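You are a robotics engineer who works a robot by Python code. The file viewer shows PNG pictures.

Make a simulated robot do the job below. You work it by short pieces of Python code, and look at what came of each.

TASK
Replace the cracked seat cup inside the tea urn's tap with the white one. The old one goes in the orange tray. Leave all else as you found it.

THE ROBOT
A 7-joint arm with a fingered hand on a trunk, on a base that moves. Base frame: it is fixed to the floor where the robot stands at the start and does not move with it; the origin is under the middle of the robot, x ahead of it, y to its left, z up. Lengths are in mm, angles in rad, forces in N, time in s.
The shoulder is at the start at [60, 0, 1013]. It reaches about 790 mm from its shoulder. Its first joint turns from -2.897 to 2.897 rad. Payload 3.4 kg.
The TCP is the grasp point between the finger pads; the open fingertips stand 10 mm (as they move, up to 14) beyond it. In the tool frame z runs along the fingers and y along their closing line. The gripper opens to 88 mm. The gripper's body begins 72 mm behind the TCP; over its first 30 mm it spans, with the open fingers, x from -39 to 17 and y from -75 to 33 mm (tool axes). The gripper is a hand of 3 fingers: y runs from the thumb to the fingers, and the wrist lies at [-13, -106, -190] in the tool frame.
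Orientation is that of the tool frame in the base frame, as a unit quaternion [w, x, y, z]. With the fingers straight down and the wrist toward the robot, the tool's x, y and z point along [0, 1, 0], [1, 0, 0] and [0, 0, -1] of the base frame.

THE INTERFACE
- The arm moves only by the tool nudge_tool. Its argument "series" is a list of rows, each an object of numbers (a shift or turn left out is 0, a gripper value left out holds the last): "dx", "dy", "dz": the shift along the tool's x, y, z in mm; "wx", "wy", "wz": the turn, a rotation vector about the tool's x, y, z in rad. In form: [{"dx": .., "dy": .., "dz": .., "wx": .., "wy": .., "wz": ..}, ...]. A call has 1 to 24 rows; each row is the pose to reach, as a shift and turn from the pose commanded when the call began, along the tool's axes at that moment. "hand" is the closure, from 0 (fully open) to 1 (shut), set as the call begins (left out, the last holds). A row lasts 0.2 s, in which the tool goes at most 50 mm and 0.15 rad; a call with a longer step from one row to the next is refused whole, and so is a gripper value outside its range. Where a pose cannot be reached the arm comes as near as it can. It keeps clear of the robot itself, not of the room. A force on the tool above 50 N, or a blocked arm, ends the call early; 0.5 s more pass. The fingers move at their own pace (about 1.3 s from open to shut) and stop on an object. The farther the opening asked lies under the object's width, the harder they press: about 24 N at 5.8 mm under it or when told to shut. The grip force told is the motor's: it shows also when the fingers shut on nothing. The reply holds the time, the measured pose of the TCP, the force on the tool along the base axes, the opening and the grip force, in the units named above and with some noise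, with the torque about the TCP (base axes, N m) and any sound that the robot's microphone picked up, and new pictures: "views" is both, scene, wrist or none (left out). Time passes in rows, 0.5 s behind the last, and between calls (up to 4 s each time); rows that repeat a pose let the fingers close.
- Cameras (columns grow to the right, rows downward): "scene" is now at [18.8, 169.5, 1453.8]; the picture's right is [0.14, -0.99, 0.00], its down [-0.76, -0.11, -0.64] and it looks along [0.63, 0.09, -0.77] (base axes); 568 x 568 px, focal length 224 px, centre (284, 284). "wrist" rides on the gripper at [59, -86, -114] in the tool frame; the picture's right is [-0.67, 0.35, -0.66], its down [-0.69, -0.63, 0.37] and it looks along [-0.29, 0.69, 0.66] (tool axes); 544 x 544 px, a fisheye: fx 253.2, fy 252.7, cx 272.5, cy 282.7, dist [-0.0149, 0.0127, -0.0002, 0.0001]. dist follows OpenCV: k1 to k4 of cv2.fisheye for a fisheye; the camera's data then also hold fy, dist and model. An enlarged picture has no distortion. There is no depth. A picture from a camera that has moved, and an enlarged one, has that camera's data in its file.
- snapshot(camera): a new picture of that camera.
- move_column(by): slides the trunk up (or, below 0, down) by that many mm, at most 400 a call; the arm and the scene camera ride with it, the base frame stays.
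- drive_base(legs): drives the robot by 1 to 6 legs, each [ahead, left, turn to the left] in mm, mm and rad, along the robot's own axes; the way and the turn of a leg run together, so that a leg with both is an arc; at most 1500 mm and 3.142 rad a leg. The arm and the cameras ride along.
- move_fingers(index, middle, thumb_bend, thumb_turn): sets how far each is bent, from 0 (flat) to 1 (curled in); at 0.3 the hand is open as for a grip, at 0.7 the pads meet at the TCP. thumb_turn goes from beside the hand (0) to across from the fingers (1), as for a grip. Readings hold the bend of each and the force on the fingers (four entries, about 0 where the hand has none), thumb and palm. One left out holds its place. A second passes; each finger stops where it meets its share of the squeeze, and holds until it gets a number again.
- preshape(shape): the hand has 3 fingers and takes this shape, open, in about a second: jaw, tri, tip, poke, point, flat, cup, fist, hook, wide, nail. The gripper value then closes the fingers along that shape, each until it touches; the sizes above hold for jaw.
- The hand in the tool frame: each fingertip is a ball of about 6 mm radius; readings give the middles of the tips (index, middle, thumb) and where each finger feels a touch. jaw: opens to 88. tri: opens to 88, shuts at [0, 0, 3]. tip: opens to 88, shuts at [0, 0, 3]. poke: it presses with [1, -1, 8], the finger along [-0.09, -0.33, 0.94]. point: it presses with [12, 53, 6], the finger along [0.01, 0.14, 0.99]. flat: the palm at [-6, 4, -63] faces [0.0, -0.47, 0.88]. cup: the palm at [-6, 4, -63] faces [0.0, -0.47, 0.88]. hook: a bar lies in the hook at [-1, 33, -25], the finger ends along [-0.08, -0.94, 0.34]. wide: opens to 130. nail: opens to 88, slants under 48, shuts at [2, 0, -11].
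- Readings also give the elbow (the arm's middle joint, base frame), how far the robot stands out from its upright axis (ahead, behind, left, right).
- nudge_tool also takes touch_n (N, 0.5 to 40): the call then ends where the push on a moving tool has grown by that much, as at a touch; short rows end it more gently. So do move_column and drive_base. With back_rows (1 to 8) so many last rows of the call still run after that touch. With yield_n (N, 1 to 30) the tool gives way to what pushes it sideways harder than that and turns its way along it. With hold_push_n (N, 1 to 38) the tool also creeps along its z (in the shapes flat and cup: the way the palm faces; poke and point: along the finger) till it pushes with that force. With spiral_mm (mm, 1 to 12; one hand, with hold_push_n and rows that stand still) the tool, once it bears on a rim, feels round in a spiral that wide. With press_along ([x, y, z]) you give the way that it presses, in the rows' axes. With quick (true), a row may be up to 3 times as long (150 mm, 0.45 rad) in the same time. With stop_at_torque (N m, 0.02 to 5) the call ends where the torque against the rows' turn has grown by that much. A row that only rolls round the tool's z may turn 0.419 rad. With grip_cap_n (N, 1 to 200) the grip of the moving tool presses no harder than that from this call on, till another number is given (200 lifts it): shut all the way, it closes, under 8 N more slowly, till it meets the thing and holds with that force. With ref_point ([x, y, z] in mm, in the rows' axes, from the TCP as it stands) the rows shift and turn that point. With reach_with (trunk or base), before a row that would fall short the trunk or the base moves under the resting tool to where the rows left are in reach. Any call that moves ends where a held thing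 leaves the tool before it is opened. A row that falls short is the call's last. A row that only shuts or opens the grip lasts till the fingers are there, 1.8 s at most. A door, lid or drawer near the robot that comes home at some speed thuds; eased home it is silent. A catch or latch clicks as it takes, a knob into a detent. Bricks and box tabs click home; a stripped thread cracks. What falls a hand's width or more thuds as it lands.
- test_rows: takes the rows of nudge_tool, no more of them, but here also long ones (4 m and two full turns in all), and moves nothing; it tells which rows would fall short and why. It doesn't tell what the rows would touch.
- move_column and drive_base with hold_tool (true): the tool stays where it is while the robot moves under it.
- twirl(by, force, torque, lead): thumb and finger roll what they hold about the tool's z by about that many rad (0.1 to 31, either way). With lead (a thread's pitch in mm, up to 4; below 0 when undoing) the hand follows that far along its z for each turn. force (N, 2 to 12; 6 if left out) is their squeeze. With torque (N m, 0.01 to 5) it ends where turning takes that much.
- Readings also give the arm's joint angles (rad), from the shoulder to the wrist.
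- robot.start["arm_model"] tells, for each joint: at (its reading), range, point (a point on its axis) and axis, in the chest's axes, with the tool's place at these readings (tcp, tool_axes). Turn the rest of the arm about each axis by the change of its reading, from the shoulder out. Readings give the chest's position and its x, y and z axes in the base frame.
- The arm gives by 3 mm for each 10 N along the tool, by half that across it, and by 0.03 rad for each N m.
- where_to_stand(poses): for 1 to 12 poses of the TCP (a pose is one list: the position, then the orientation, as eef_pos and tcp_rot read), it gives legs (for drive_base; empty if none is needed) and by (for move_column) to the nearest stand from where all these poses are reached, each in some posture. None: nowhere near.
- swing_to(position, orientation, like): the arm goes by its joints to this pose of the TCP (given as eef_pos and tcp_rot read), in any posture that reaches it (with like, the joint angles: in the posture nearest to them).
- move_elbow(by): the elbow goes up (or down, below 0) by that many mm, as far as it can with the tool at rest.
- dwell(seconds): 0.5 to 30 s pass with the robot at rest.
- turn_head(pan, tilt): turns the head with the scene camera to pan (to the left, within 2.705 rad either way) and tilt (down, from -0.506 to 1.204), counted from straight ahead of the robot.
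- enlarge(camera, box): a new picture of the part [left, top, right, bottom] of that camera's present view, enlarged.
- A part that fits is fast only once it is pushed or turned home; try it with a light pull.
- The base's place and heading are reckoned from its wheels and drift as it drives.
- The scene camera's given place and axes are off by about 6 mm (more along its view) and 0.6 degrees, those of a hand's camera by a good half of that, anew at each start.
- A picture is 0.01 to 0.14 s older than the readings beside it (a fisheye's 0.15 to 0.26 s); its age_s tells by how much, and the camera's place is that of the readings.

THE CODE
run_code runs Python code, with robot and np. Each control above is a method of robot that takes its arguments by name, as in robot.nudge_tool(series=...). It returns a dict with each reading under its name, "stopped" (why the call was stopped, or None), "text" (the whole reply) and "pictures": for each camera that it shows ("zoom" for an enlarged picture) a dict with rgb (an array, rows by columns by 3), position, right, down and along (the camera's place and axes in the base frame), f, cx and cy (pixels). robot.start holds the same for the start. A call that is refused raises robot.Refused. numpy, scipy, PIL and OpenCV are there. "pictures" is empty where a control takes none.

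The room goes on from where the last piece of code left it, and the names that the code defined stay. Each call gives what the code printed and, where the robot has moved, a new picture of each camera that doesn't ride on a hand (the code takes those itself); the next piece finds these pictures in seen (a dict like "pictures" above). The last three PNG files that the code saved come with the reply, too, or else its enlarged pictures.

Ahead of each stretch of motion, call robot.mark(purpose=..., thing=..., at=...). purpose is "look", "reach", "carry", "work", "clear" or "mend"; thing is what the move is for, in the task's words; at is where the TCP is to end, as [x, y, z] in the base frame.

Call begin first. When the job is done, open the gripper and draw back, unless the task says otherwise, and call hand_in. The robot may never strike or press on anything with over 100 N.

Request:
begin()

```text
The code runs in /workdir/runs/start0.
time: 0.0
eef_pos: [455.2, -215.6, 1122.9]
tcp_rot: [0.0, 0.708, 0.707, 0.0]
contact_force: [-0.3, 0.5, 0.5]
wrist_torque: [0.03, 0.0, 0.01]
grip_width: 87.3
gripper_force: 0.1
shape: jaw
bend: [0.3, 0.3, 0.3, 0.97]
finger forces: [0.0, 0.0, 0.0, 0.1, 0.0, 0.1]
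fingertips: [[4.6, 49.3, 2.1], [-8.7, 50.0, 2.5], [-0.7, -50.8, 1.1]]
joint angles: [0.459, 0.098, -0.227, 1.445, 0.459, 1.114, -0.78]
elbow: [107.2, -33.0, 1269.0]
trunk travel left (down, up): [-486.0, 104.0]
robot x, y, heading: [-0.9, -1.7, -0.001]
stands out: [519.0, 245.0, 245.0, 278.0]
chest position: [0.2, 0.2, 1012.5]
chest axes: [[1.0, 0.0, 0.0004], [0.0, 1.0, -0.0002], [-0.0004, 0.0002, 1.0]]
head pan, tilt: [0.141, 0.883]
at 0 s; pictures: scene
```

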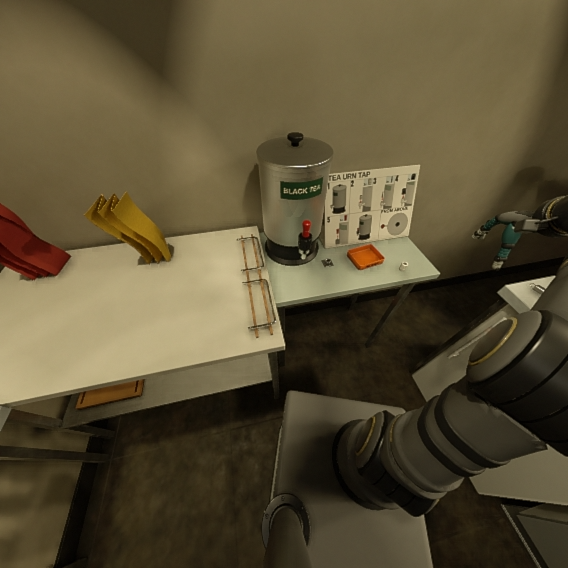

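```python
from PIL import Image
def save(p,name,scale=1):
    im=Image.fromarray(p['rgb'])
    if scale!=1: im=im.resize((int(im.width*scale),int(im.height*scale)),Image.LANCZOS)
    im.save(name)
def cam(p): return {k:(np.round(v,3).tolist() if k!='rgb' and not isinstance(v,str) else None) for k,v in p.items() if k!='rgb'}
print(robot.start.keys())
print(robot.start['arm_model'])
r=robot.enlarge(camera='scene',box=[320,155,425,260]); z1=r['pictures']['zoom']; save(z1,'card.png'); print(r['text'], z1['rgb'].shape, cam(z1))
r=robot.enlarge(camera='scene',box=[265,195,360,290]); z2=r['pictures']['zoom']; save(z2,'tap.png')
r=robot.enlarge(camera='scene',box=[335,215,430,310]); z3=r['pictures']['zoom']; save(z3,'tray.png')
```

```text
dict_keys(['stopped', 'text', 'time', 'eef_pos', 'tcp_rot', 'contact_force', 'wrist_torque', 'grip_width', 'gripper_force', 'shape', 'bend', 'finger forces', 'fingertips', 'joint angles', 'elbow', 'trunk travel left (down, up)', 'robot x, y, heading', 'stands out', 'chest position', 'chest axes', 'head pan, tilt', 'pictures', 'arm_model'])
{'at': [0.45902, 0.09774, -0.22689, 1.44443, 0.45955, 1.11387, -0.78103], 'range': [[-2.86234, 2.86234], [-1.46608, 2.05949], [-2.56563, 2.56563], [0.03491, 2.56563], [-2.86234, 2.86234], [-2.00713, 2.00713], [-3.00197, 3.00197]], 'point': [[60.4, -0.2, -153.2], [60.4, -0.2, 0.3], [67.3, -3.6, 78.1], [109.7, -33.2, 256.2], [186.3, -94.7, 293.5], [350.0, -228.1, 299.9], [392.0, -228.1, 244.0]], 'axis': [[-0.0004, 0.0002, -1.0], [0.443, 0.8965, 0.0], [0.0879, -0.0434, 0.9952], [0.6324, 0.7743, -0.0221], [0.7746, -0.6317, 0.0307], [0.5624, 0.7101, 0.4235], [0.6014, 0.0002, -0.7989]], 'slides': [False, False, False, False, False, False, False], 'tcp': [455.8, -215.4, 110.1], 'tool_axes': [[0.0, 1.0, 0.0002], [1.0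, 0.0, -0.0005], [-0.0005, 0.0002, -1.0]]}
5.41 times; it has an f, cx and cy of its own (568, 568, 3) {'position': [18.8, 169.5, 1453.8], 'right': [0.141, -0.99, 0.0], 'down': [-0.764, -0.109, -0.635], 'along': [0.629, 0.089, -0.772], 'f': 1212.0, 'cx': -194.7, 'cy': 697.8, 'age_s': 0.035}
at 0 s; pictures: card.png, tap.png, tray.png
```

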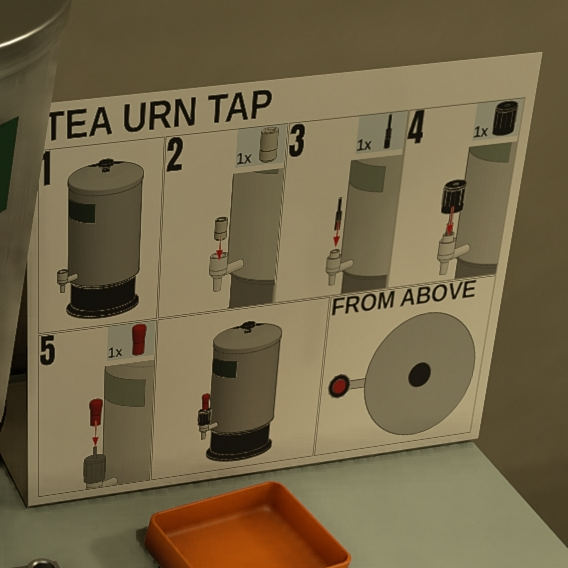

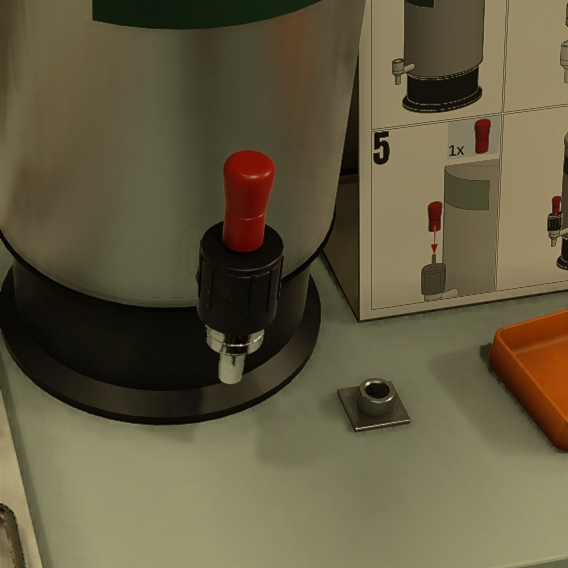

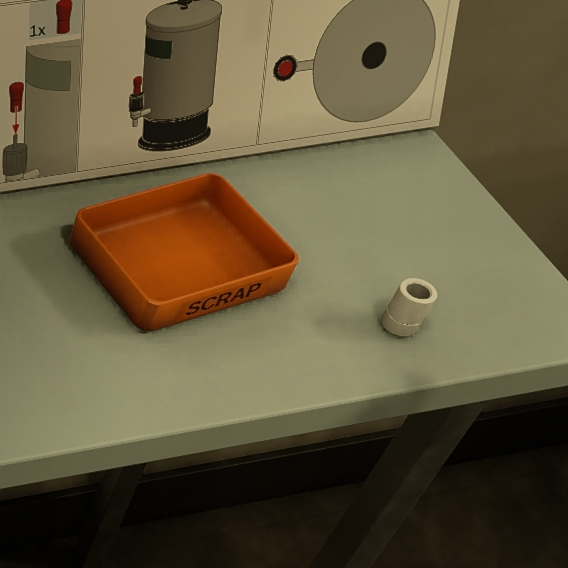

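```python
r=robot.enlarge(camera='scene',box=[345,170,420,215]); z=r['pictures']['zoom']; save(z,'card1.png',2); print(r['text'], z['rgb'].shape)
r=robot.enlarge(camera='scene',box=[322,205,382,255]); z=r['pictures']['zoom']; save(z,'card2.png',2); print(r['text'], z['rgb'].shape)
r=robot.snapshot(camera='wrist'); w=r['pictures']['wrist']; save(w,'wrist.png',2); print(r['text'],cam(w))
```

```text
7.58 times; it has an f, cx and cy of its own (568, 568, 3)
9.47 times; it has an f, cx and cy of its own (568, 568, 3)
taken {'position': [368.0, -155.5, 1235.6], 'right': [0.348, -0.67, 0.655], 'down': [-0.63, -0.685, -0.366], 'along': [0.694, -0.285, -0.661], 'f': 253.2, 'cx': 272.5, 'cy': 282.7, 'fy': 252.7, 'dist': [-0.015, 0.013, -0.0, 0.0], 'model': None, 'age_s': 0.162}
at 0 s; pictures: card1.png, card2.png, wrist.png
```

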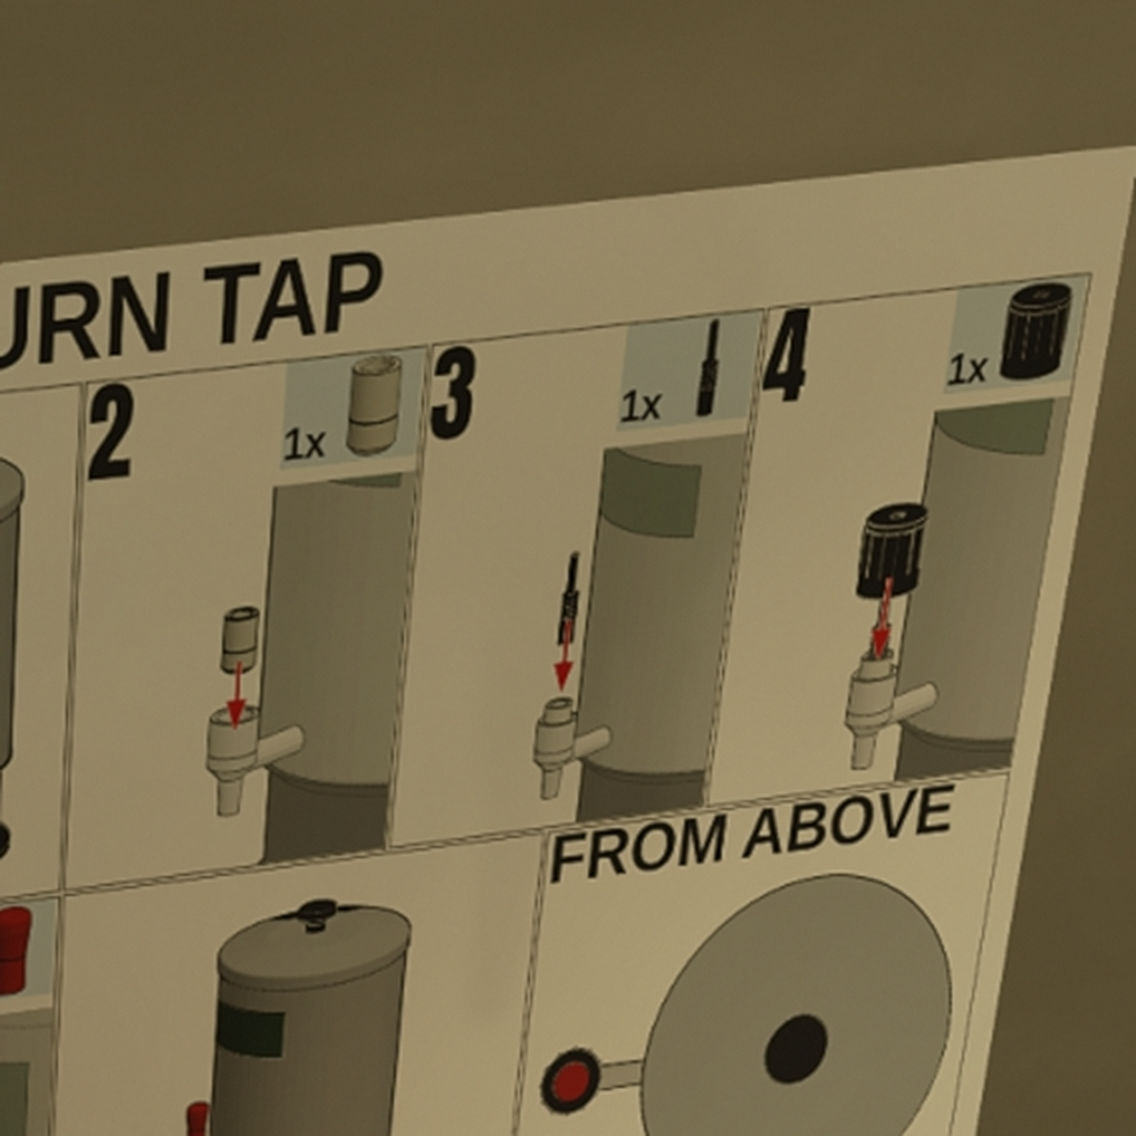

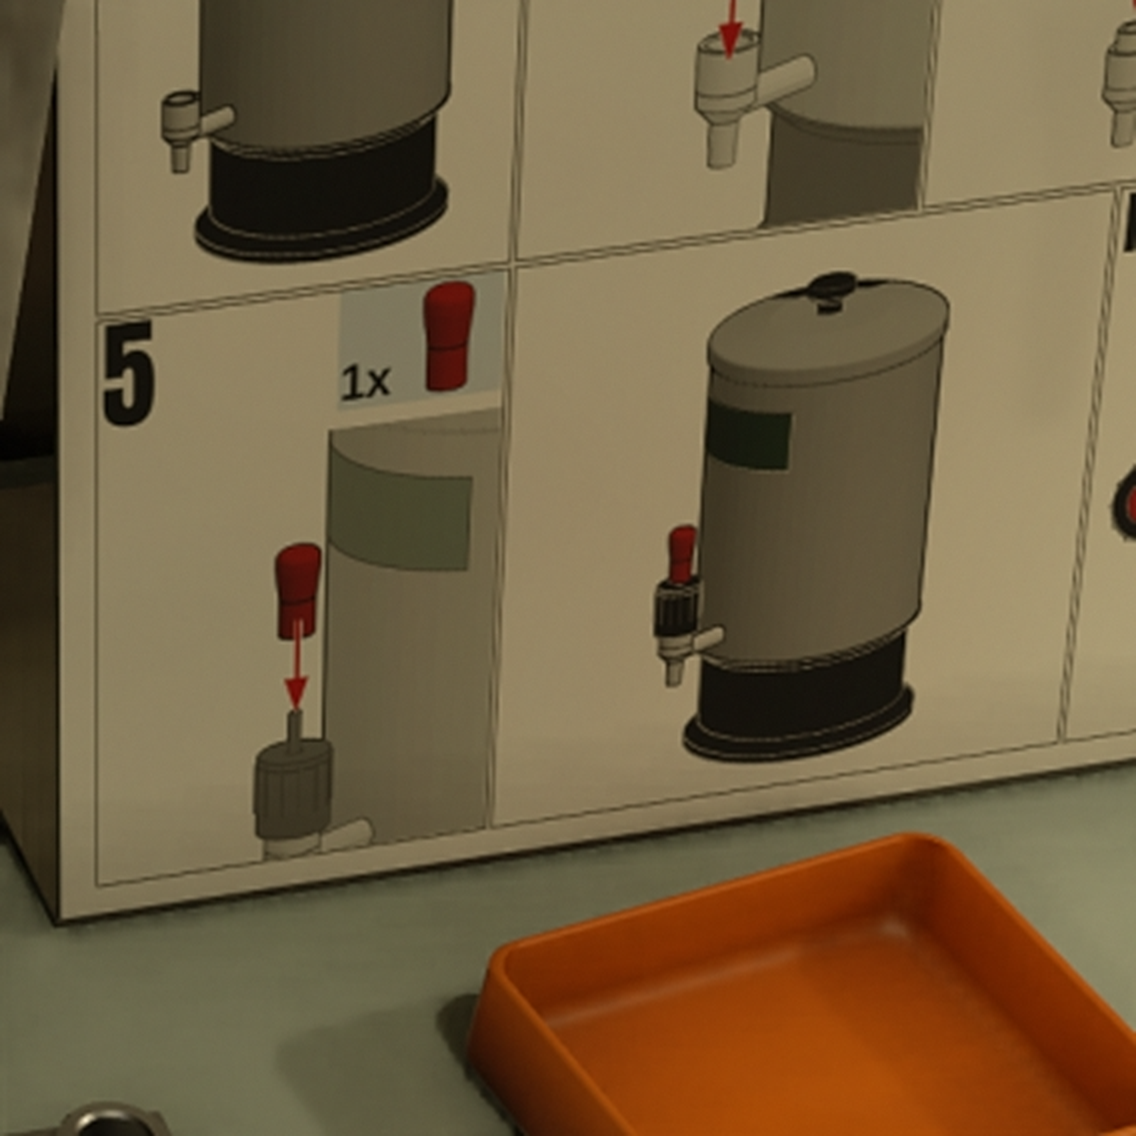

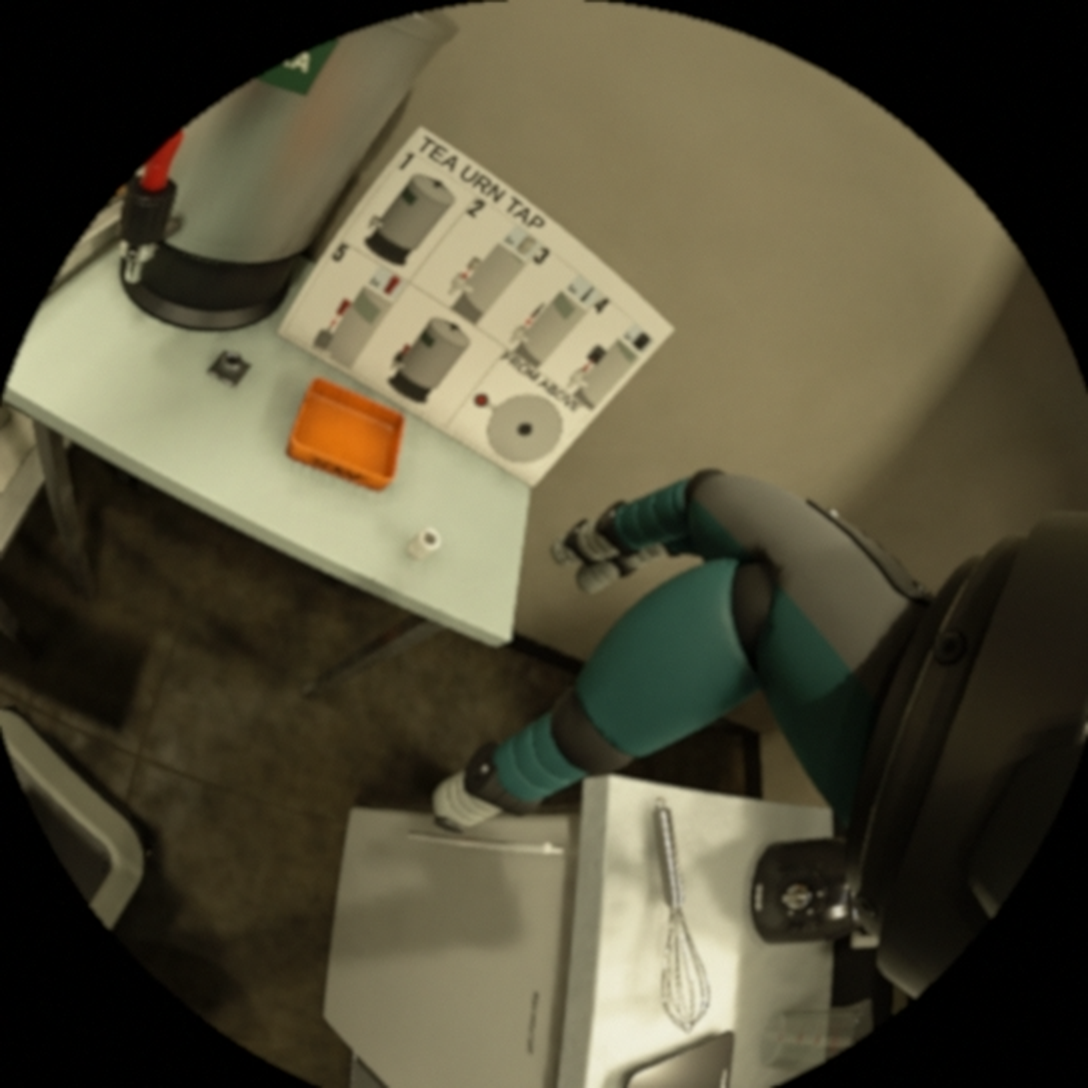

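```python
import cv2
from scipy.spatial.transform import Rotation as Rot
def ray(p,u,v):
    if p.get('dist') is not None:
        K=np.array([[p['f'],0,p['cx']],[0,p.get('fy',p['f']),p['cy']],[0,0,1.]])
        x,y=cv2.fisheye.undistortPoints(np.array([[[u,v]]],float),K,np.array(p['dist'],float).reshape(4,1)).ravel()
    else:
        x=(u-p['cx'])/p['f']; y=(v-p['cy'])/p.get('fy',p['f'])
    d=np.array(p['right'])*x+np.array(p['down'])*y+np.array(p['along'])
    return np.array(p['position'],float), d/np.linalg.norm(d)
def proj(p,X):
    d=np.array(X,float)-np.array(p['position']); c=np.array([d@np.array(p['right']),d@np.array(p['down']),d@np.array(p['along'])])
    if p.get('dist') is not None:
        r=np.hypot(c[0],c[1]); th=np.arctan2(r,c[2]); k=p['dist']; td=th*(1+k[0]*th**2+k[1]*th**4+k[2]*th**6+k[3]*th**8)
        return np.array([p['cx']+p['f']*td*c[0]/r, p['cy']+p['fy']*td*c[1]/r])
    return np.array([p['cx']+p['f']*c[0]/c[2], p['cy']+p.get('fy',p['f'])*c[1]/c[2]])
def tri(*obs):
    A=np.zeros((3,3)); b=np.zeros(3); R=[]
    for p,u,v in obs:
        o,d=ray(p,u,v); M=np.eye(3)-np.outer(d,d); A+=M; b+=M@o; R.append((o,M))
    X=np.linalg.solve(A,b)
    return np.round(X,1),[round(float(np.linalg.norm(M@(X-o))),1) for o,M in R]
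def onz(p,u,v,z):
    o,d=ray(p,u,v); return np.round(o+d*(z-o[2])/d[2],1)
r=robot.enlarge(camera='wrist',box=[40,55,150,205]); w1=r['pictures']['zoom']; save(w1,'w1.png',1.5); print(r['text'],cam(w1),w1['rgb'].shape)
r=robot.enlarge(camera='wrist',box=[135,180,275,330]); w2=r['pictures']['zoom']; save(w2,'w2.png',1.5); print(r['text'],cam(w2),w2['rgb'].shape)
```

```text
1.20 times; it has an f, cx and cy of its own {'position': [368.0, -155.5, 1235.6], 'right': [0.348, -0.67, 0.655], 'down': [-0.63, -0.685, -0.366], 'along': [0.694, -0.285, -0.661], 'f': 302.8, 'cx': 649.2, 'cy': 649.2, 'age_s': 0.162} (544, 544, 3)
3.08 times; it has an f, cx and cy of its own {'position': [368.0, -155.5, 1235.6], 'right': [0.348, -0.67, 0.655], 'down': [-0.63, -0.685, -0.366], 'along': [0.694, -0.285, -0.661], 'f': 780.0, 'cx': 520.9, 'cy': 378.6, 'age_s': 0.162} (544, 544, 3)
at 0 s; pictures: w1.png, w2.png
```

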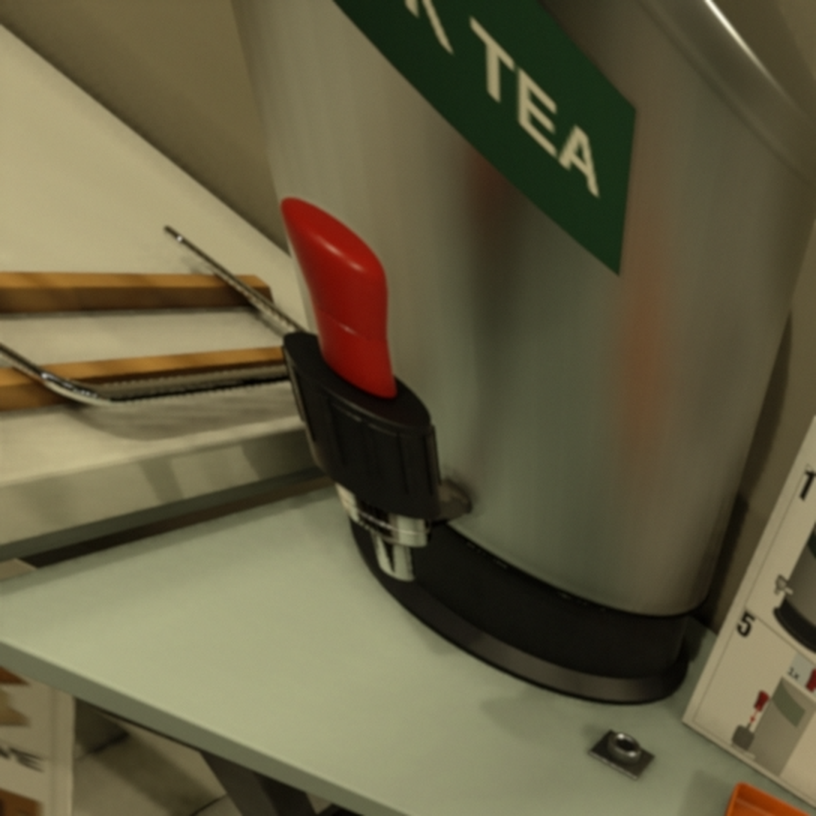

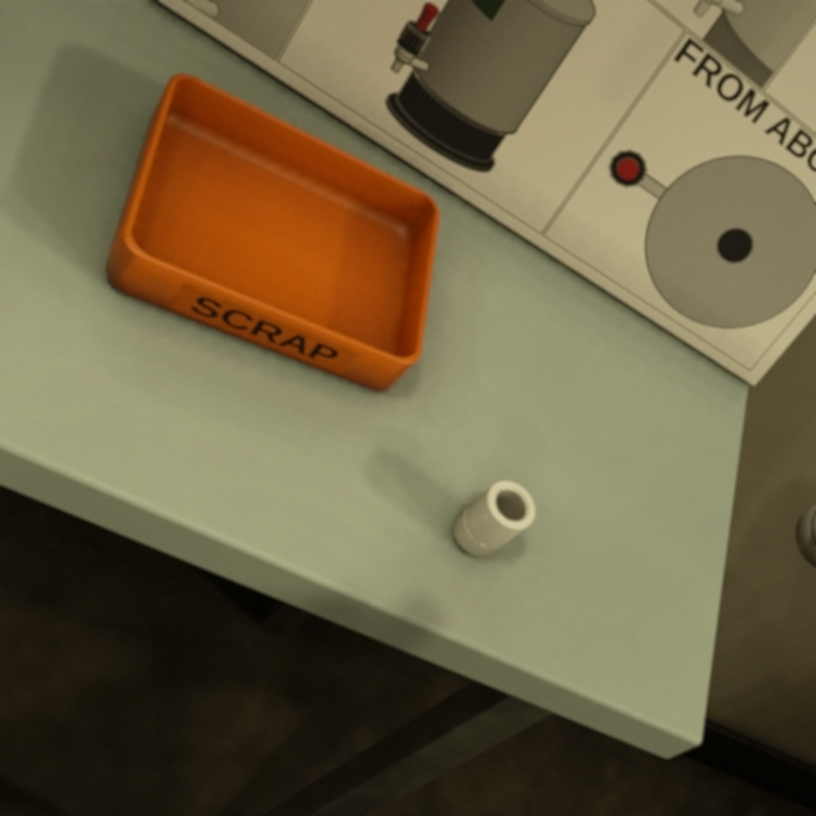

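```python
s=1/1.5
print('cup top',tri((z3,418,290),(w2,511*s,505*s)))
print('holder top',tri((z2,376.5,390),(w1,624*s,744*s)))
print('holder plate corners', tri((z2,355,430),(w1,590*s,752*s)), tri((z2,410,421),(w1,637*s,779*s)))
print('card BL',tri((z2,359,321),(w1,683*s,719*s)))
print('card BR',tri((z3,439,126),(w2,754*s,385*s)))
print('tray rim',tri((z3,77,211),(w2,177*s,74*s)),tri((z3,215,175),(w2,439*s,203*s)),tri((z3,298,259),(w2,415*s,363*s)),tri((z3,152,304),(w2,125*s,243*s)))
print('knob top',tri((z2,250,163),(w1,333*s,228*s)))
print('bonnet top',tri((z2,243,241),(w1,357*s,378*s)))
print('spout',tri((z2,231,377),(w1,398*s,573*s)))
print(seen['scene']['rgb'].shape if 'seen' in globals() and seen else None)
sc=robot.start['pictures']['scene']
print('table corner', tri((sc,440,273),(w2,702*s,743*s)))
```

```text
cup top (array([ 686.1, -202.8,  842.5]), [2.8, 2.8])
holder top (array([679.2,  86.2, 824.3]), [1.0, 1.0])
holder plate corners (array([658.3,  97.8, 807.2]), [2.0, 2.0]) (array([670.6,  61.6, 808.4]), [1.9, 1.9])
card BL (array([763.1,  98.3, 812.3]), [2.8, 2.8])
card BR (array([ 882.2, -262.6,  826.5]), [2.9, 2.9])
tray rim (array([733.9,   8.9, 838.1]), [0.9, 0.9]) (array([790.6, -89. , 836.2]), [2.9, 2.9]) (array([ 711.3, -134.1,  836.2]), [2.5, 2.5]) (array([655.7, -35.6, 835.9]), [2.5, 2.5])
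knob top (array([ 601.1,  182.2, 1048.3]), [1.3, 1.3])
bonnet top (array([599.8, 182. , 998.4]), [0.1, 0.1])
spout (array([600.8, 181.7, 897.8]), [0.7, 0.7])
(568, 568, 3)
table corner (array([ 692.4, -351. ,  804.3]), [2.9, 2.9])
at 0 s; pictures: none, as the robot has not moved
```

```python
def fitc(P):
    P=np.array(P)[:,:2]; A=np.c_[2*P,np.ones(len(P))]; b=(P**2).sum(1); c=np.linalg.lstsq(A,b,rcond=None)[0]; return np.round(c[:2],1), round(float(np.sqrt(c[2]+c[:2]@c[:2])),1)
pts=[onz(z2,u,v,810) for u,v in [(0,322),(25,372),(75,408),(165,423),(250,405),(300,370),(321,325)]]
print(fitc(pts))
r=robot.enlarge(camera='scene',box=[225,120,375,270]); z4=r['pictures']['zoom']; save(z4,'urn.png',2)
r=robot.enlarge(camera='scene',box=[286,215,326,265]); z5=r['pictures']['zoom']; save(z5,'tap2.png',1.5)
r=robot.enlarge(camera='scene',box=[384,246,424,286]); z6=r['pictures']['zoom']; save(z6,'cup.png',1.5)
```

```text
(array([755.3, 240.8]), 115.6)
at 0 s; pictures: urn.png, tap2.png, cup.png
```

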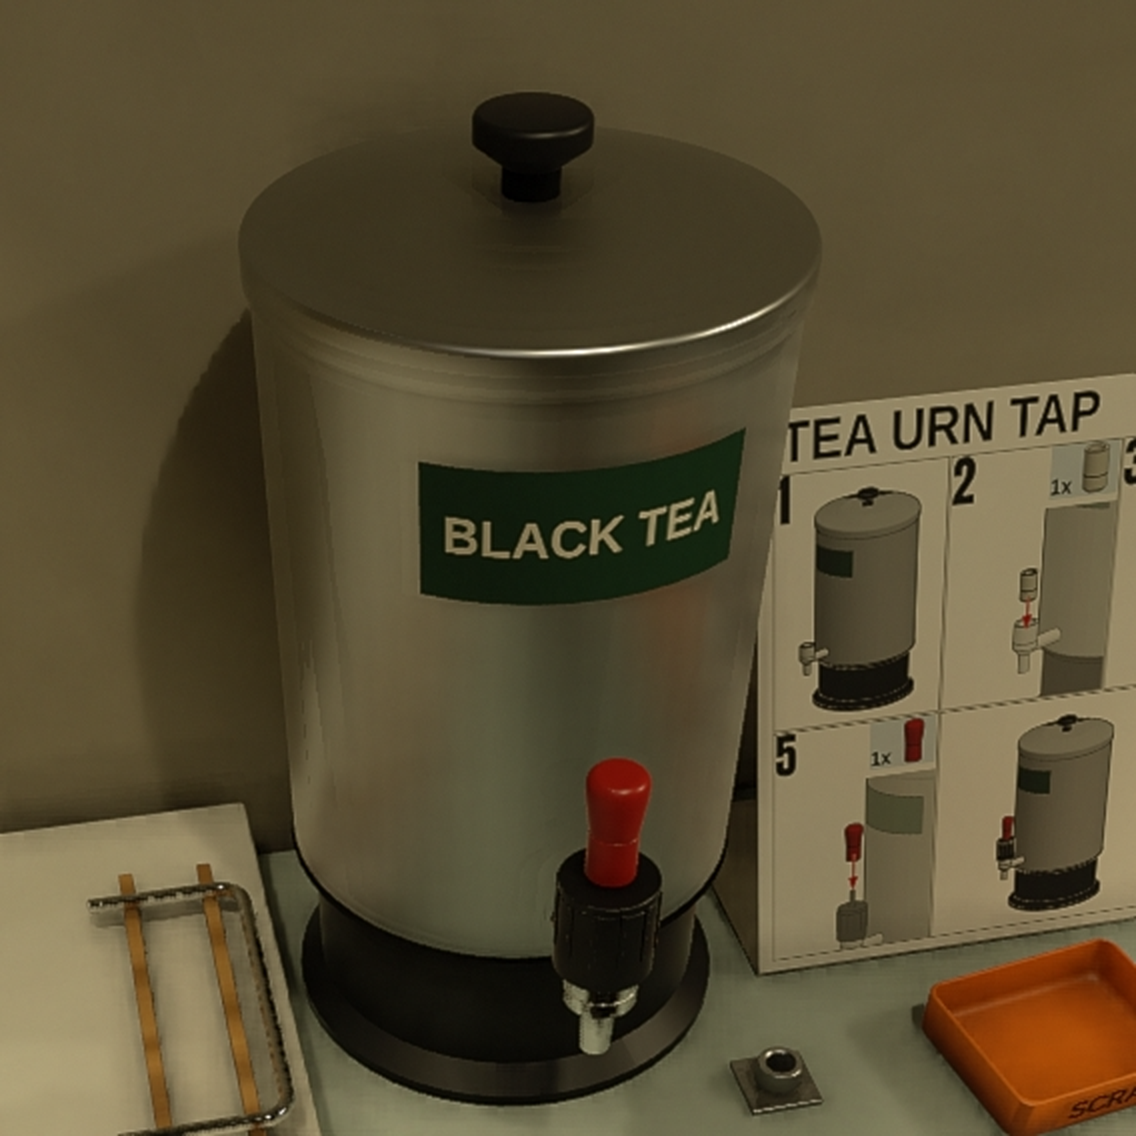

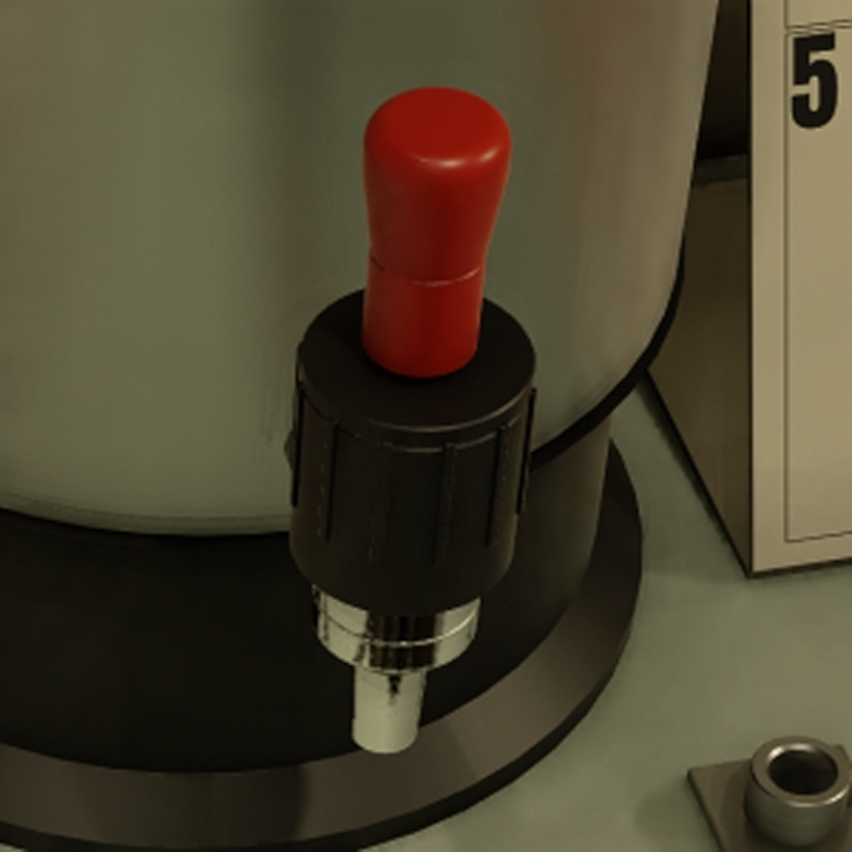

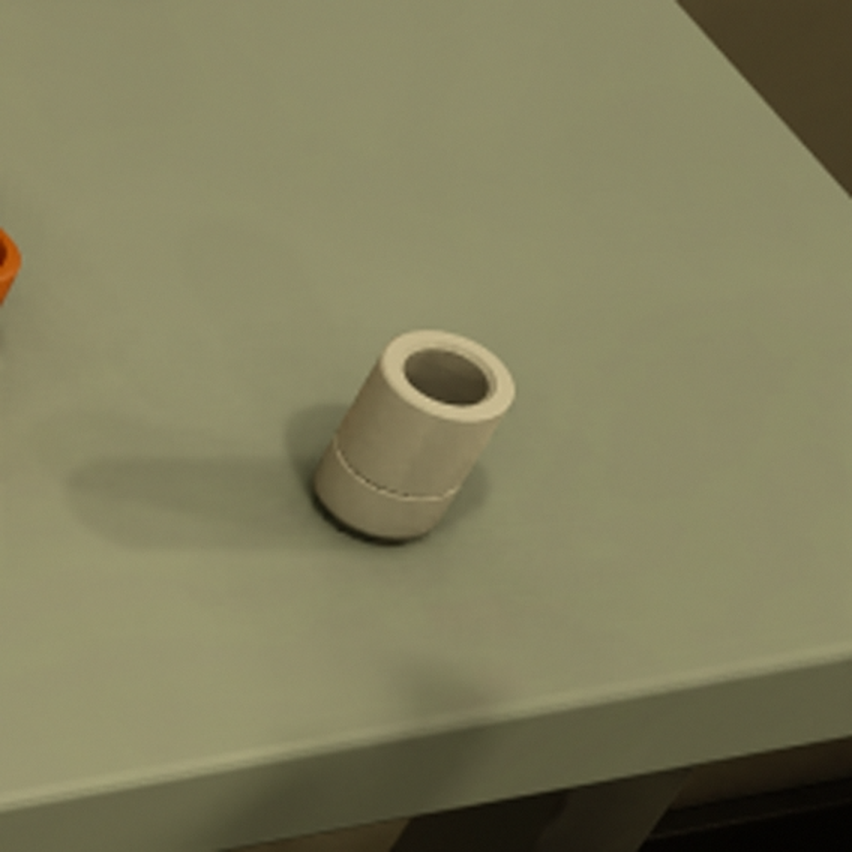

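```python
# urn radius from silhouettes
def dist_axis(p,u,v,c):
    o,d=ray(p,u,v); n=np.array([-d[1],d[0]]); n/=np.linalg.norm(n); t=((np.array(c)-o[:2])@d[:2])/(d[:2]@d[:2]); return round(float((np.array(c)-o[:2])@n),1), round(float(o[2]+t*d[2]))
for u,v in [(268,500),(288,790),(780,490),(735,780),(240,245),(822,245),(473,120),(594,120)]:
    print((u,v),dist_axis(z4,u/2,v/2,(755,241)))
# left table
print('left table far corner', [onz(z4,244/2,804/2,z) for z in (860,880,900,920)])
print('left table near corner', [onz(sc,284,345,z) for z in (860,880,900,920)])
print('low table front edge', onz(sc,277,304,808), onz(sc,440,273,808), onz(sc,408,237,808))
print('base corner', [onz(sc,289,391,z) for z in (200,300,400)])
print('right counter corner', tri((sc,504,285),(w,610/2,778/2)))
print('right counter floor', onz(sc,412,374,0),onz(sc,412,374,100), onz(w,352/2,810/2,0), tri((sc,412,374),(w,352/2,810/2)))
print('legs', onz(sc,277,398,0), onz(sc,368,346,0))
def Q(head):  # fingers down, tool y at this heading
    y=np.array([np.cos(head),np.sin(head),0]); z=np.array([0,0,-1.]); x=np.cross(y,z); q=Rot.from_matrix(np.c_[x,y,z]).as_quat(); return [float(q[3]),float(q[0]),float(q[1]),float(q[2])]
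for h in (-50,-25,0,45,65,90,110):
    P=[[600,182,1110],[600,182,965],[679,86,870],[722,-62,860],[686,-203,830],[630,20,830]]
    try:
        r=robot.where_to_stand(poses=[p+Q(np.radians(h)) for p in P]); print(h,r['text'])
    except Exception as e: print(h,e)
```

```text
(268, 500) (-112.2, 1085)
(288, 790) (-114.3, 933)
(780, 490) (113.4, 1094)
(735, 780) (113.4, 946)
(240, 245) (-114.8, 1188)
(822, 245) (114.8, 1192)
(473, 120) (-22.9, 1227)
(594, 120) (23.0, 1227)
left table far corner [array([809.2, 399.6, 860. ]), array([782.6, 391.9, 880. ]), array([756. , 384.1, 900. ]), array([729.3, 376.4, 920. ])]
left table near corner [array([283.2, 207. , 860. ]), array([274.3, 205.7, 880. ]), array([265.4, 204.4, 900. ]), array([256.5, 203.2, 920. ])]
low table front edge [452.3 255.6 808. ] [ 685.4 -349.   808. ] [ 895.9 -271.2  808. ]
base corner [array([330.1, 187.2, 200. ]), array([305.3, 185.8, 300. ]), array([280.5, 184.4, 400. ])]
right counter corner (array([ 598.1, -500.3,  866.4]), [0.1, 0.1])
right counter floor [ 588.3 -566.6    0. ] [ 549.1 -516.   100. ] [ 570.6 -555.3    0. ] (array([ 559.5, -531.1,   72. ]), [1.1, 1.1])
legs [331.5 255.5   0. ] [ 740.1 -309.1    0. ]
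-50 legs: [[150.0, 0.0, 0.0]]
by: 100.0
-25 legs: [[150.0, 0.0, 0.0]]
by: 0.0
0 legs: [[150.0, 0.0, 0.0]]
by: 0.0
45 legs: [[150.0, -75.0, 0.0]]
by: 0.0
65 legs: [[225.0, -75.0, 0.0]]
by: 0.0
90 legs: [[225.0, -75.0, 0.0]]
by: 0.0
110 legs: [[300.0, -75.0, 0.0]]
by: 0.0
at 0 s; pictures: scene
```

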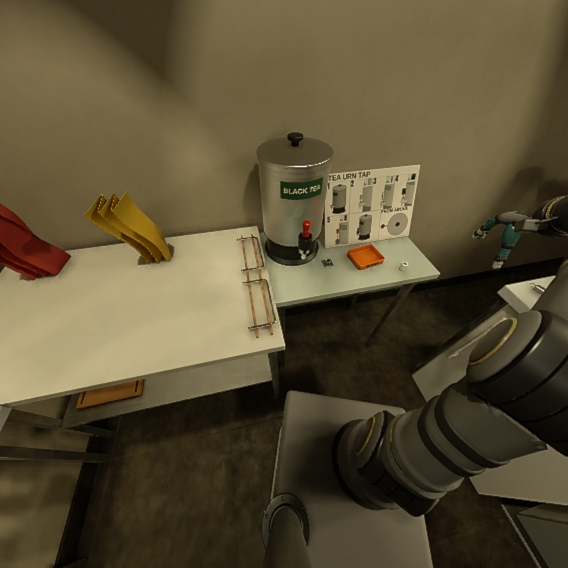

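```python
r=robot.enlarge(camera='scene',box=[460,185,568,293]); save(r['pictures']['zoom'],'hand.png',1.5)
r=robot.enlarge(camera='wrist',box=[190,210,400,430]); save(r['pictures']['zoom'],'hand2.png',1.5)
AM=robot.start['arm_model']
def fk(q):
    T=np.eye(4); pts=[]
    for i in range(7):
        a=np.array(AM['axis'][i]); a/=np.linalg.norm(a); p=np.array(AM['point'][i]); R=Rot.from_rotvec(a*(q[i]-AM['at'][i])).as_matrix()
        pts.append((T@np.r_[p,1])[:3])
        M=np.eye(4); M[:3,:3]=R; M[:3,3]=p-R@p; T=T@M
    return (T@np.r_[AM['tcp'],1])[:3], T[:3,:3]@np.array(AM['tool_axes']).T, np.array(pts)
from scipy.optimize import least_squares
lo=np.array(AM['range'])[:,0]; hi=np.array(AM['range'])[:,1]
def Rh(head):
    y=np.array([np.cos(head),np.sin(head),0]); z=np.array([0,0,-1.]); return np.c_[np.cross(y,z),y,z]
def ik(P,R,q0,base=(0,0,0),cz=1012.5):
    Rb=Rot.from_euler('z',base[2]).as_matrix(); Pc=Rb.T@(np.array(P,float)-[base[0],base[1],cz]); Rc=Rb.T@R
    def f(q):
        p,r,_=fk(q); return np.r_[(p-Pc),300*Rot.from_matrix(r@Rc.T).as_rotvec(),0.5*(q-q0)]
    s=least_squares(f,np.clip(q0,lo+1e-3,hi-1e-3),bounds=(lo,hi)); pts=fk(s.x)[2]@Rb.T+[base[0],base[1],cz]
    return s.x, np.linalg.norm(s.fun[:6]), pts
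q0=np.array(AM['at'])
for base in [(225,-75,0),(230,-60,0.35),(200,-30,0.35),(260,-40,0.35)]:
  print(base)
  for h in (60,90,110):
    q=q0
    for P in [[600,182,1110],[600,182,965],[679,86,870],[630,20,830],[722,-62,860],[686,-203,830]]:
        hh=h if P[1]>50 else (h-30 if P[1]>-100 else h-60)
        q,e,pts=ik(P,Rh(np.radians(hh)),q,base)
        print('  ',hh,P,np.round(q,2),round(e,1),'elbow',np.round(pts[3]),'wrist',np.round(pts[5]))
```

```text
0 [600, 182, 965] [-0.1   0.14  0.36  1.91  0.68  0.91 -1.5 ] 0.0 elbow [ 353.  -57. 1266.] wrist [ 613.   76. 1155.]
   90 [679, 86, 870] [ 0.09  0.48  0.27  1.79  0.67  0.91 -1.86] 0.0 elbow [ 436.  -80. 1228.] wrist [ 692.  -20. 1060.]
   60 [630, 20, 830] [ 0.24  0.26  0.24  2.29  1.13  0.55 -2.04] 0.0 elbow [ 384.  -91. 1256.] wrist [ 588.  -78. 1020.]
   60 [722, -62, 860] [ 0.27  0.47  0.07  1.83  0.84  0.82 -1.84] 0.0 elbow [ 429. -113. 1230.] wrist [ 680. -160. 1050.]
   30 [686, -203, 830] [ 0.5   0.44 -0.05  2.    1.08  0.67 -1.94] 0.0 elbow [ 409. -145. 1234.] wrist [ 601. -267. 1020.]
   110 [600, 182, 1110] [-0.11  0.22  0.38  1.35  0.56  1.51 -1.46] 0.0 elbow [ 372.  -53. 1260.] wrist [ 648.   87. 1300.]
   110 [600, 182, 965] [-0.09  0.28  0.38  1.74  0.6   1.14 -1.73] 0.0 elbow [ 387.  -53. 1254.] wrist [ 648.   87. 1155.]
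   110 [679, 86, 870] [ 0.07  0.6   0.28  1.6   0.53  1.14 -2.01] 0.0 elbow [ 461.  -77. 1208.] wrist [ 727.   -9. 1060.]
   80 [630, 20, 830] [ 0.24  0.36  0.22  2.13  0.87  0.77 -2.11] 0.0 elbow [ 407.  -97. 1244.] wrist [ 624.  -87. 1020.]
   80 [722, -62, 860] [ 0.29  0.59  0.1   1.63  0.69  1.06 -1.99] 0.0 elbow [ 452. -122. 1210.] wrist [ 716. -169. 1050.]
   50 [686, -203, 830] [ 0.54  0.54 -0.03  1.83  0.89  0.9  -2.06] 0.0 elbow [ 426. -160. 1218.] wrist [ 628. -292. 1020.]
(230, -60, 0.35)
   60 [600, 182, 1110] [ 0.12 -0.19  0.17  1.78  0.47  1.04 -0.78] 0.0 elbow [ 271.  -37. 1275.] wrist [ 558.   84. 1300.]
   60 [600, 182, 965] [ 0.08 -0.1   0.16  2.17  0.67  0.63 -1.09] 0.0 elbow [ 294.  -32. 1275.] wrist [ 558.   84. 1155.]
   60 [679, 86, 870] [ 0.38  0.29  0.11  2.06  0.94  0.62 -1.71] 0.0 elbow [ 393.  -38. 1253.] wrist [ 637.  -12. 1060.]
   30 [630, 20, 830] [ 0.42  0.13  0.05  2.47  1.65  0.31 -2.1 ] 0.0 elbow [ 353.  -42. 1267.] wrist [ 545.  -44. 1020.]
   30 [722, -62, 860] [ 0.42  0.34 -0.19  2.03  1.11  0.55 -1.67] 0.0 elbow [ 405.  -54. 1247.] wrist [ 637. -126. 1050.]
   0 [686, -203, 830] [ 0.62  0.38 -0.29  2.12  1.42  0.41 -1.79] 0.0 elbow [ 406.  -83. 1243.] wrist [ 580. -216. 1020.]
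   90 [600, 182, 1110] [ 0.12 -0.    0.11  1.6   0.62  1.35 -1.31] 0.0 elbow [ 319.  -28. 1273.] wrist [ 613.   76. 1300.]
   90 [600, 182, 965] [ 0.12  0.08  0.12  1.98  0.74  0.98 -1.62] 0.0 elbow [ 340.  -23. 1270.] wrist [ 613.   76. 1155.]
   90 [679, 86, 870] [ 0.34  0.45  0.05  1.81  0.77  1.   -1.99] 0.0 elbow [ 432.  -37. 1232.] wrist [ 692.  -20. 1060.]
   60 [630, 20, 830] [ 0.46  0.26 -0.02  2.28  1.13  0.66 -2.12] 0.0 elbow [ 385.  -51. 1256.] wrist [ 588.  -78. 1020.]
   60 [722, -62, 860] [ 0.53  0.5  -0.14  1.79  0.92  0.94 -1.94] 0.0 elbow [ 437.  -72. 1226.] wrist [ 680. -160. 1050.]
   30 [686, -203, 830] [ 0.75  0.51 -0.26  1.91  1.13  0.8  -1.99] 0.0 elbow [ 426. -108. 1225.] wrist [ 601. -267. 1020.]
   110 [600, 182, 1110] [ 0.16  0.15  0.16  1.42  0.62  1.57 -1.57] 0.0 elbow [ 357.  -20. 1265.] wrist [ 648.   87. 1300.]
   110 [600, 182, 965] [ 0.16  0.22  0.17  1.81  0.66  1.2  -1.84] 0.0 elbow [ 373.  -17. 1260.] wrist [ 648.   87. 1155.]
   110 [679, 86, 870] [ 0.35  0.57  0.08  1.63  0.62  1.21 -2.14] 0.0 elbow [ 456.  -36. 1213.] wrist [ 727.   -9. 1060.]
   80 [630, 20, 830] [ 0.49  0.36 -0.    2.12  0.91  0.87 -2.22] 0.0 elbow [ 409.  -56. 1245.] wrist [ 624.  -87. 1020.]
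   80 [722, -62, 860] [ 0.57  0.61 -0.09  1.59  0.77  1.17 -2.09] 0.0 elbow [ 460.  -82. 1206.] wrist [ 716. -169. 1050.]
   50 [686, -203, 830] [ 0.81  0.61 -0.22  1.73  0.95  1.03 -2.12] 0.0 elbow [ 442. -124. 1207.] wrist [ 628. -292. 1020.]
(200, -30, 0.35)
   60 [600, 182, 1110] [ 0.15 -0.12  0.09  1.72  0.5   1.09 -0.89] 0.0 elbow [ 260.   -6. 1275.] wrist [ 558.   84. 1300.]
   60 [600, 182, 965] [ 0.14 -0.03  0.09  2.1   0.7   0.69 -1.21] 0.0 elbow [ 2.820e+02 -1.000e+00  1.274e+03] wrist [ 558.   84. 1155.]
   60 [679, 86, 870] [ 0.42  0.37  0.07  1.93  0.9   0.7  -1.72] 0.0 elbow [ 384.  -16. 1243.] wrist [ 637.  -12. 1060.]
   30 [630, 20, 830] [ 0.5   0.22  0.03  2.34  1.46  0.37 -1.99] 0.0 elbow [ 346.  -22. 1260.] wrist [ 545.  -44. 1020.]
   30 [722, -62, 860] [ 0.49  0.45 -0.18  1.86  1.05  0.62 -1.63] 0.0 elbow [ 399.  -36. 1232.] wrist [ 637. -126. 1050.]
   0 [686, -203, 830] [ 0.68  0.49 -0.27  1.93  1.29  0.46 -1.65] 0.0 elbow [ 398.  -68. 1226.] wrist [ 580. -216. 1020.]
   90 [600, 182, 1110] [ 0.19  0.08  0.08  1.5   0.63  1.42 -1.38] 0.0 elbow [ 311.    2. 1270.] wrist [ 613.   76. 1300.]
   90 [600, 182, 965] [ 0.2   0.15  0.09  1.89  0.72  1.05 -1.68] 0.0 elbow [ 329.    5. 1265.] wrist [ 613.   76. 1155.]
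   90 [679, 86, 870] [ 0.4   0.55  0.03  1.66  0.73  1.08 -2.  ] 0.0 elbow [ 422.  -17. 1217.] wrist [ 692.  -20. 1060.]
   60 [630, 20, 830] [ 0.52  0.35 -0.03  2.14  1.05  0.73 -2.09] 0.0 elbow [ 377.  -32. 1245.] wrist [ 588.  -78. 1020.]
   60 [722, -62, 860] [ 0.59  0.62 -0.14  1.59  0.88  1.02 -1.91] 0.0 elbow [ 430.  -56. 1205.] wrist [ 680. -160. 1050.]
   30 [686, -203, 830] [ 0.79  0.63 -0.25  1.7   1.07  0.86 -1.9 ] 0.0 elbow [ 416.  -95. 1204.] wrist [ 601. -267. 1020.]
   110 [600, 182, 1110] [ 0.23  0.23  0.15  1.32  0.61  1.64 -1.62] 0.0 elbow [ 349.    7. 1258.] wrist [ 648.   87. 1300.]
   110 [600, 182, 965] [ 0.24  0.29  0.15  1.71  0.63  1.27 -1.89] 0.0 elbow [ 362.    8. 1253.] wrist [ 648.   87. 1155.]
   110 [679, 86, 870] [ 0.4   0.67  0.08  1.46  0.58  1.3  -2.15] 0.0 elbow [ 446.  -17. 1195.] wrist [ 727.   -9. 1060.]
   80 [630, 20, 830] [ 0.55  0.46 -0.01  1.97  0.85  0.94 -2.2 ] 0.0 elbow [ 399.  -38. 1231.] wrist [ 624.  -87. 1020.]
   80 [722, -62, 860] [ 0.63  0.75 -0.08  1.36  0.74  1.26 -2.06] 0.0 elbow [ 451.  -67. 1180.] wrist [ 716. -169. 1050.]
   50 [686, -203, 830] [ 0.86  0.74 -0.2   1.5   0.91  1.1  -2.04] 0.0 elbow [ 429. -113. 1182.] wrist [ 628. -292. 1020.]
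(260, -40, 0.35)
   60 [600, 182, 1110] [ 0.13 -0.32  0.15  1.91  0.5   1.08 -0.81] 0.0 elbow [ 267.  -25. 1271.] wrist [ 558.   84. 1300.]
   60 [600, 182, 965] [ 0.07 -0.23  0.12  2.3   0.7   0.65 -1.13] 0.0 elbow [ 290.  -23. 1274.] wrist [ 558.   84. 1155.]
   60 [679, 86, 870] [ 0.34  0.19  0.02  2.2   1.01  0.65 -1.82] 0.0 elbow [ 399.  -18. 1262.] wrist [ 637.  -12. 1060.]
   30 [630, 20, 830] [ 0.4   0.05 -0.06  2.57  1.6   0.37 -2.14] 3.1 elbow [ 363.  -24. 1271.] wrist [ 548.  -45. 1020.]
   30 [722, -62, 860] [ 0.44  0.27 -0.24  2.13  1.15  0.59 -1.78] 0.0 elbow [ 418.  -37. 1255.] wrist [ 637. -126. 1050.]
   0 [686, -203, 830] [ 0.65  0.35 -0.37  2.18  1.44  0.48 -1.89] 0.0 elbow [ 426.  -66. 1247.] wrist [ 580. -216. 1020.]
   90 [600, 182, 1110] [ 0.11 -0.13  0.06  1.74  0.63  1.36 -1.34] 0.0 elbow [ 316.  -18. 1275.] wrist [ 613.   76. 1300.]
   90 [600, 182, 965] [ 0.1  -0.05  0.06  2.12  0.76  0.99 -1.66] 0.0 elbow [ 338.  -12. 1275.] wrist [ 613.   76. 1155.]
   90 [679, 86, 870] [ 0.33  0.36 -0.03  1.96  0.81  1.01 -2.08] 0.0 elbow [ 440.  -18. 1245.] wrist [ 692.  -20. 1060.]
   60 [630, 20, 830] [ 0.45  0.18 -0.12  2.39  1.14  0.71 -2.21] 0.0 elbow [ 397.  -31. 1263.] wrist [ 588.  -78. 1020.]
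   60 [722, -62, 860] [ 0.53  0.43 -0.22  1.89  0.94  0.97 -2.04] 0.0 elbow [ 453.  -51. 1235.] wrist [ 680. -160. 1050.]
   30 [686, -203, 830] [ 0.76  0.48 -0.35  1.96  1.15  0.86 -2.08] 0.0 elbow [ 450.  -89. 1228.] wrist [ 601. -267. 1020.]
   110 [600, 182, 1110] [ 0.14  0.01  0.1   1.59  0.64  1.57 -1.62] 0.0 elbow [ 352.   -9. 1273.] wrist [ 648.   87. 1300.]
   110 [600, 182, 965] [ 0.14  0.09  0.1   1.97  0.69  1.21 -1.9 ] 0.0 elbow [ 372.   -4. 1269.] wrist [ 648.   87. 1155.]
   110 [679, 86, 870] [ 0.34  0.47  0.01  1.79  0.65  1.2  -2.23] 0.0 elbow [ 465.  -17. 1230.] wrist [ 727.   -9. 1060.]
   80 [630, 20, 830] [ 0.47  0.29 -0.09  2.24  0.92  0.9  -2.31] 0.0 elbow [ 422.  -36. 1253.] wrist [ 624.  -87. 1020.]
   80 [722, -62, 860] [ 0.57  0.55 -0.17  1.71  0.79  1.18 -2.19] 0.0 elbow [ 476.  -61. 1218.] wrist [ 716. -169. 1050.]
   50 [686, -203, 830] [ 0.82  0.59 -0.31  1.78  0.97  1.08 -2.21] 0.0 elbow [ 466. -106. 1211.] wrist [ 628. -292. 1020.]
at 0 s; pictures: hand.png, hand2.png
```

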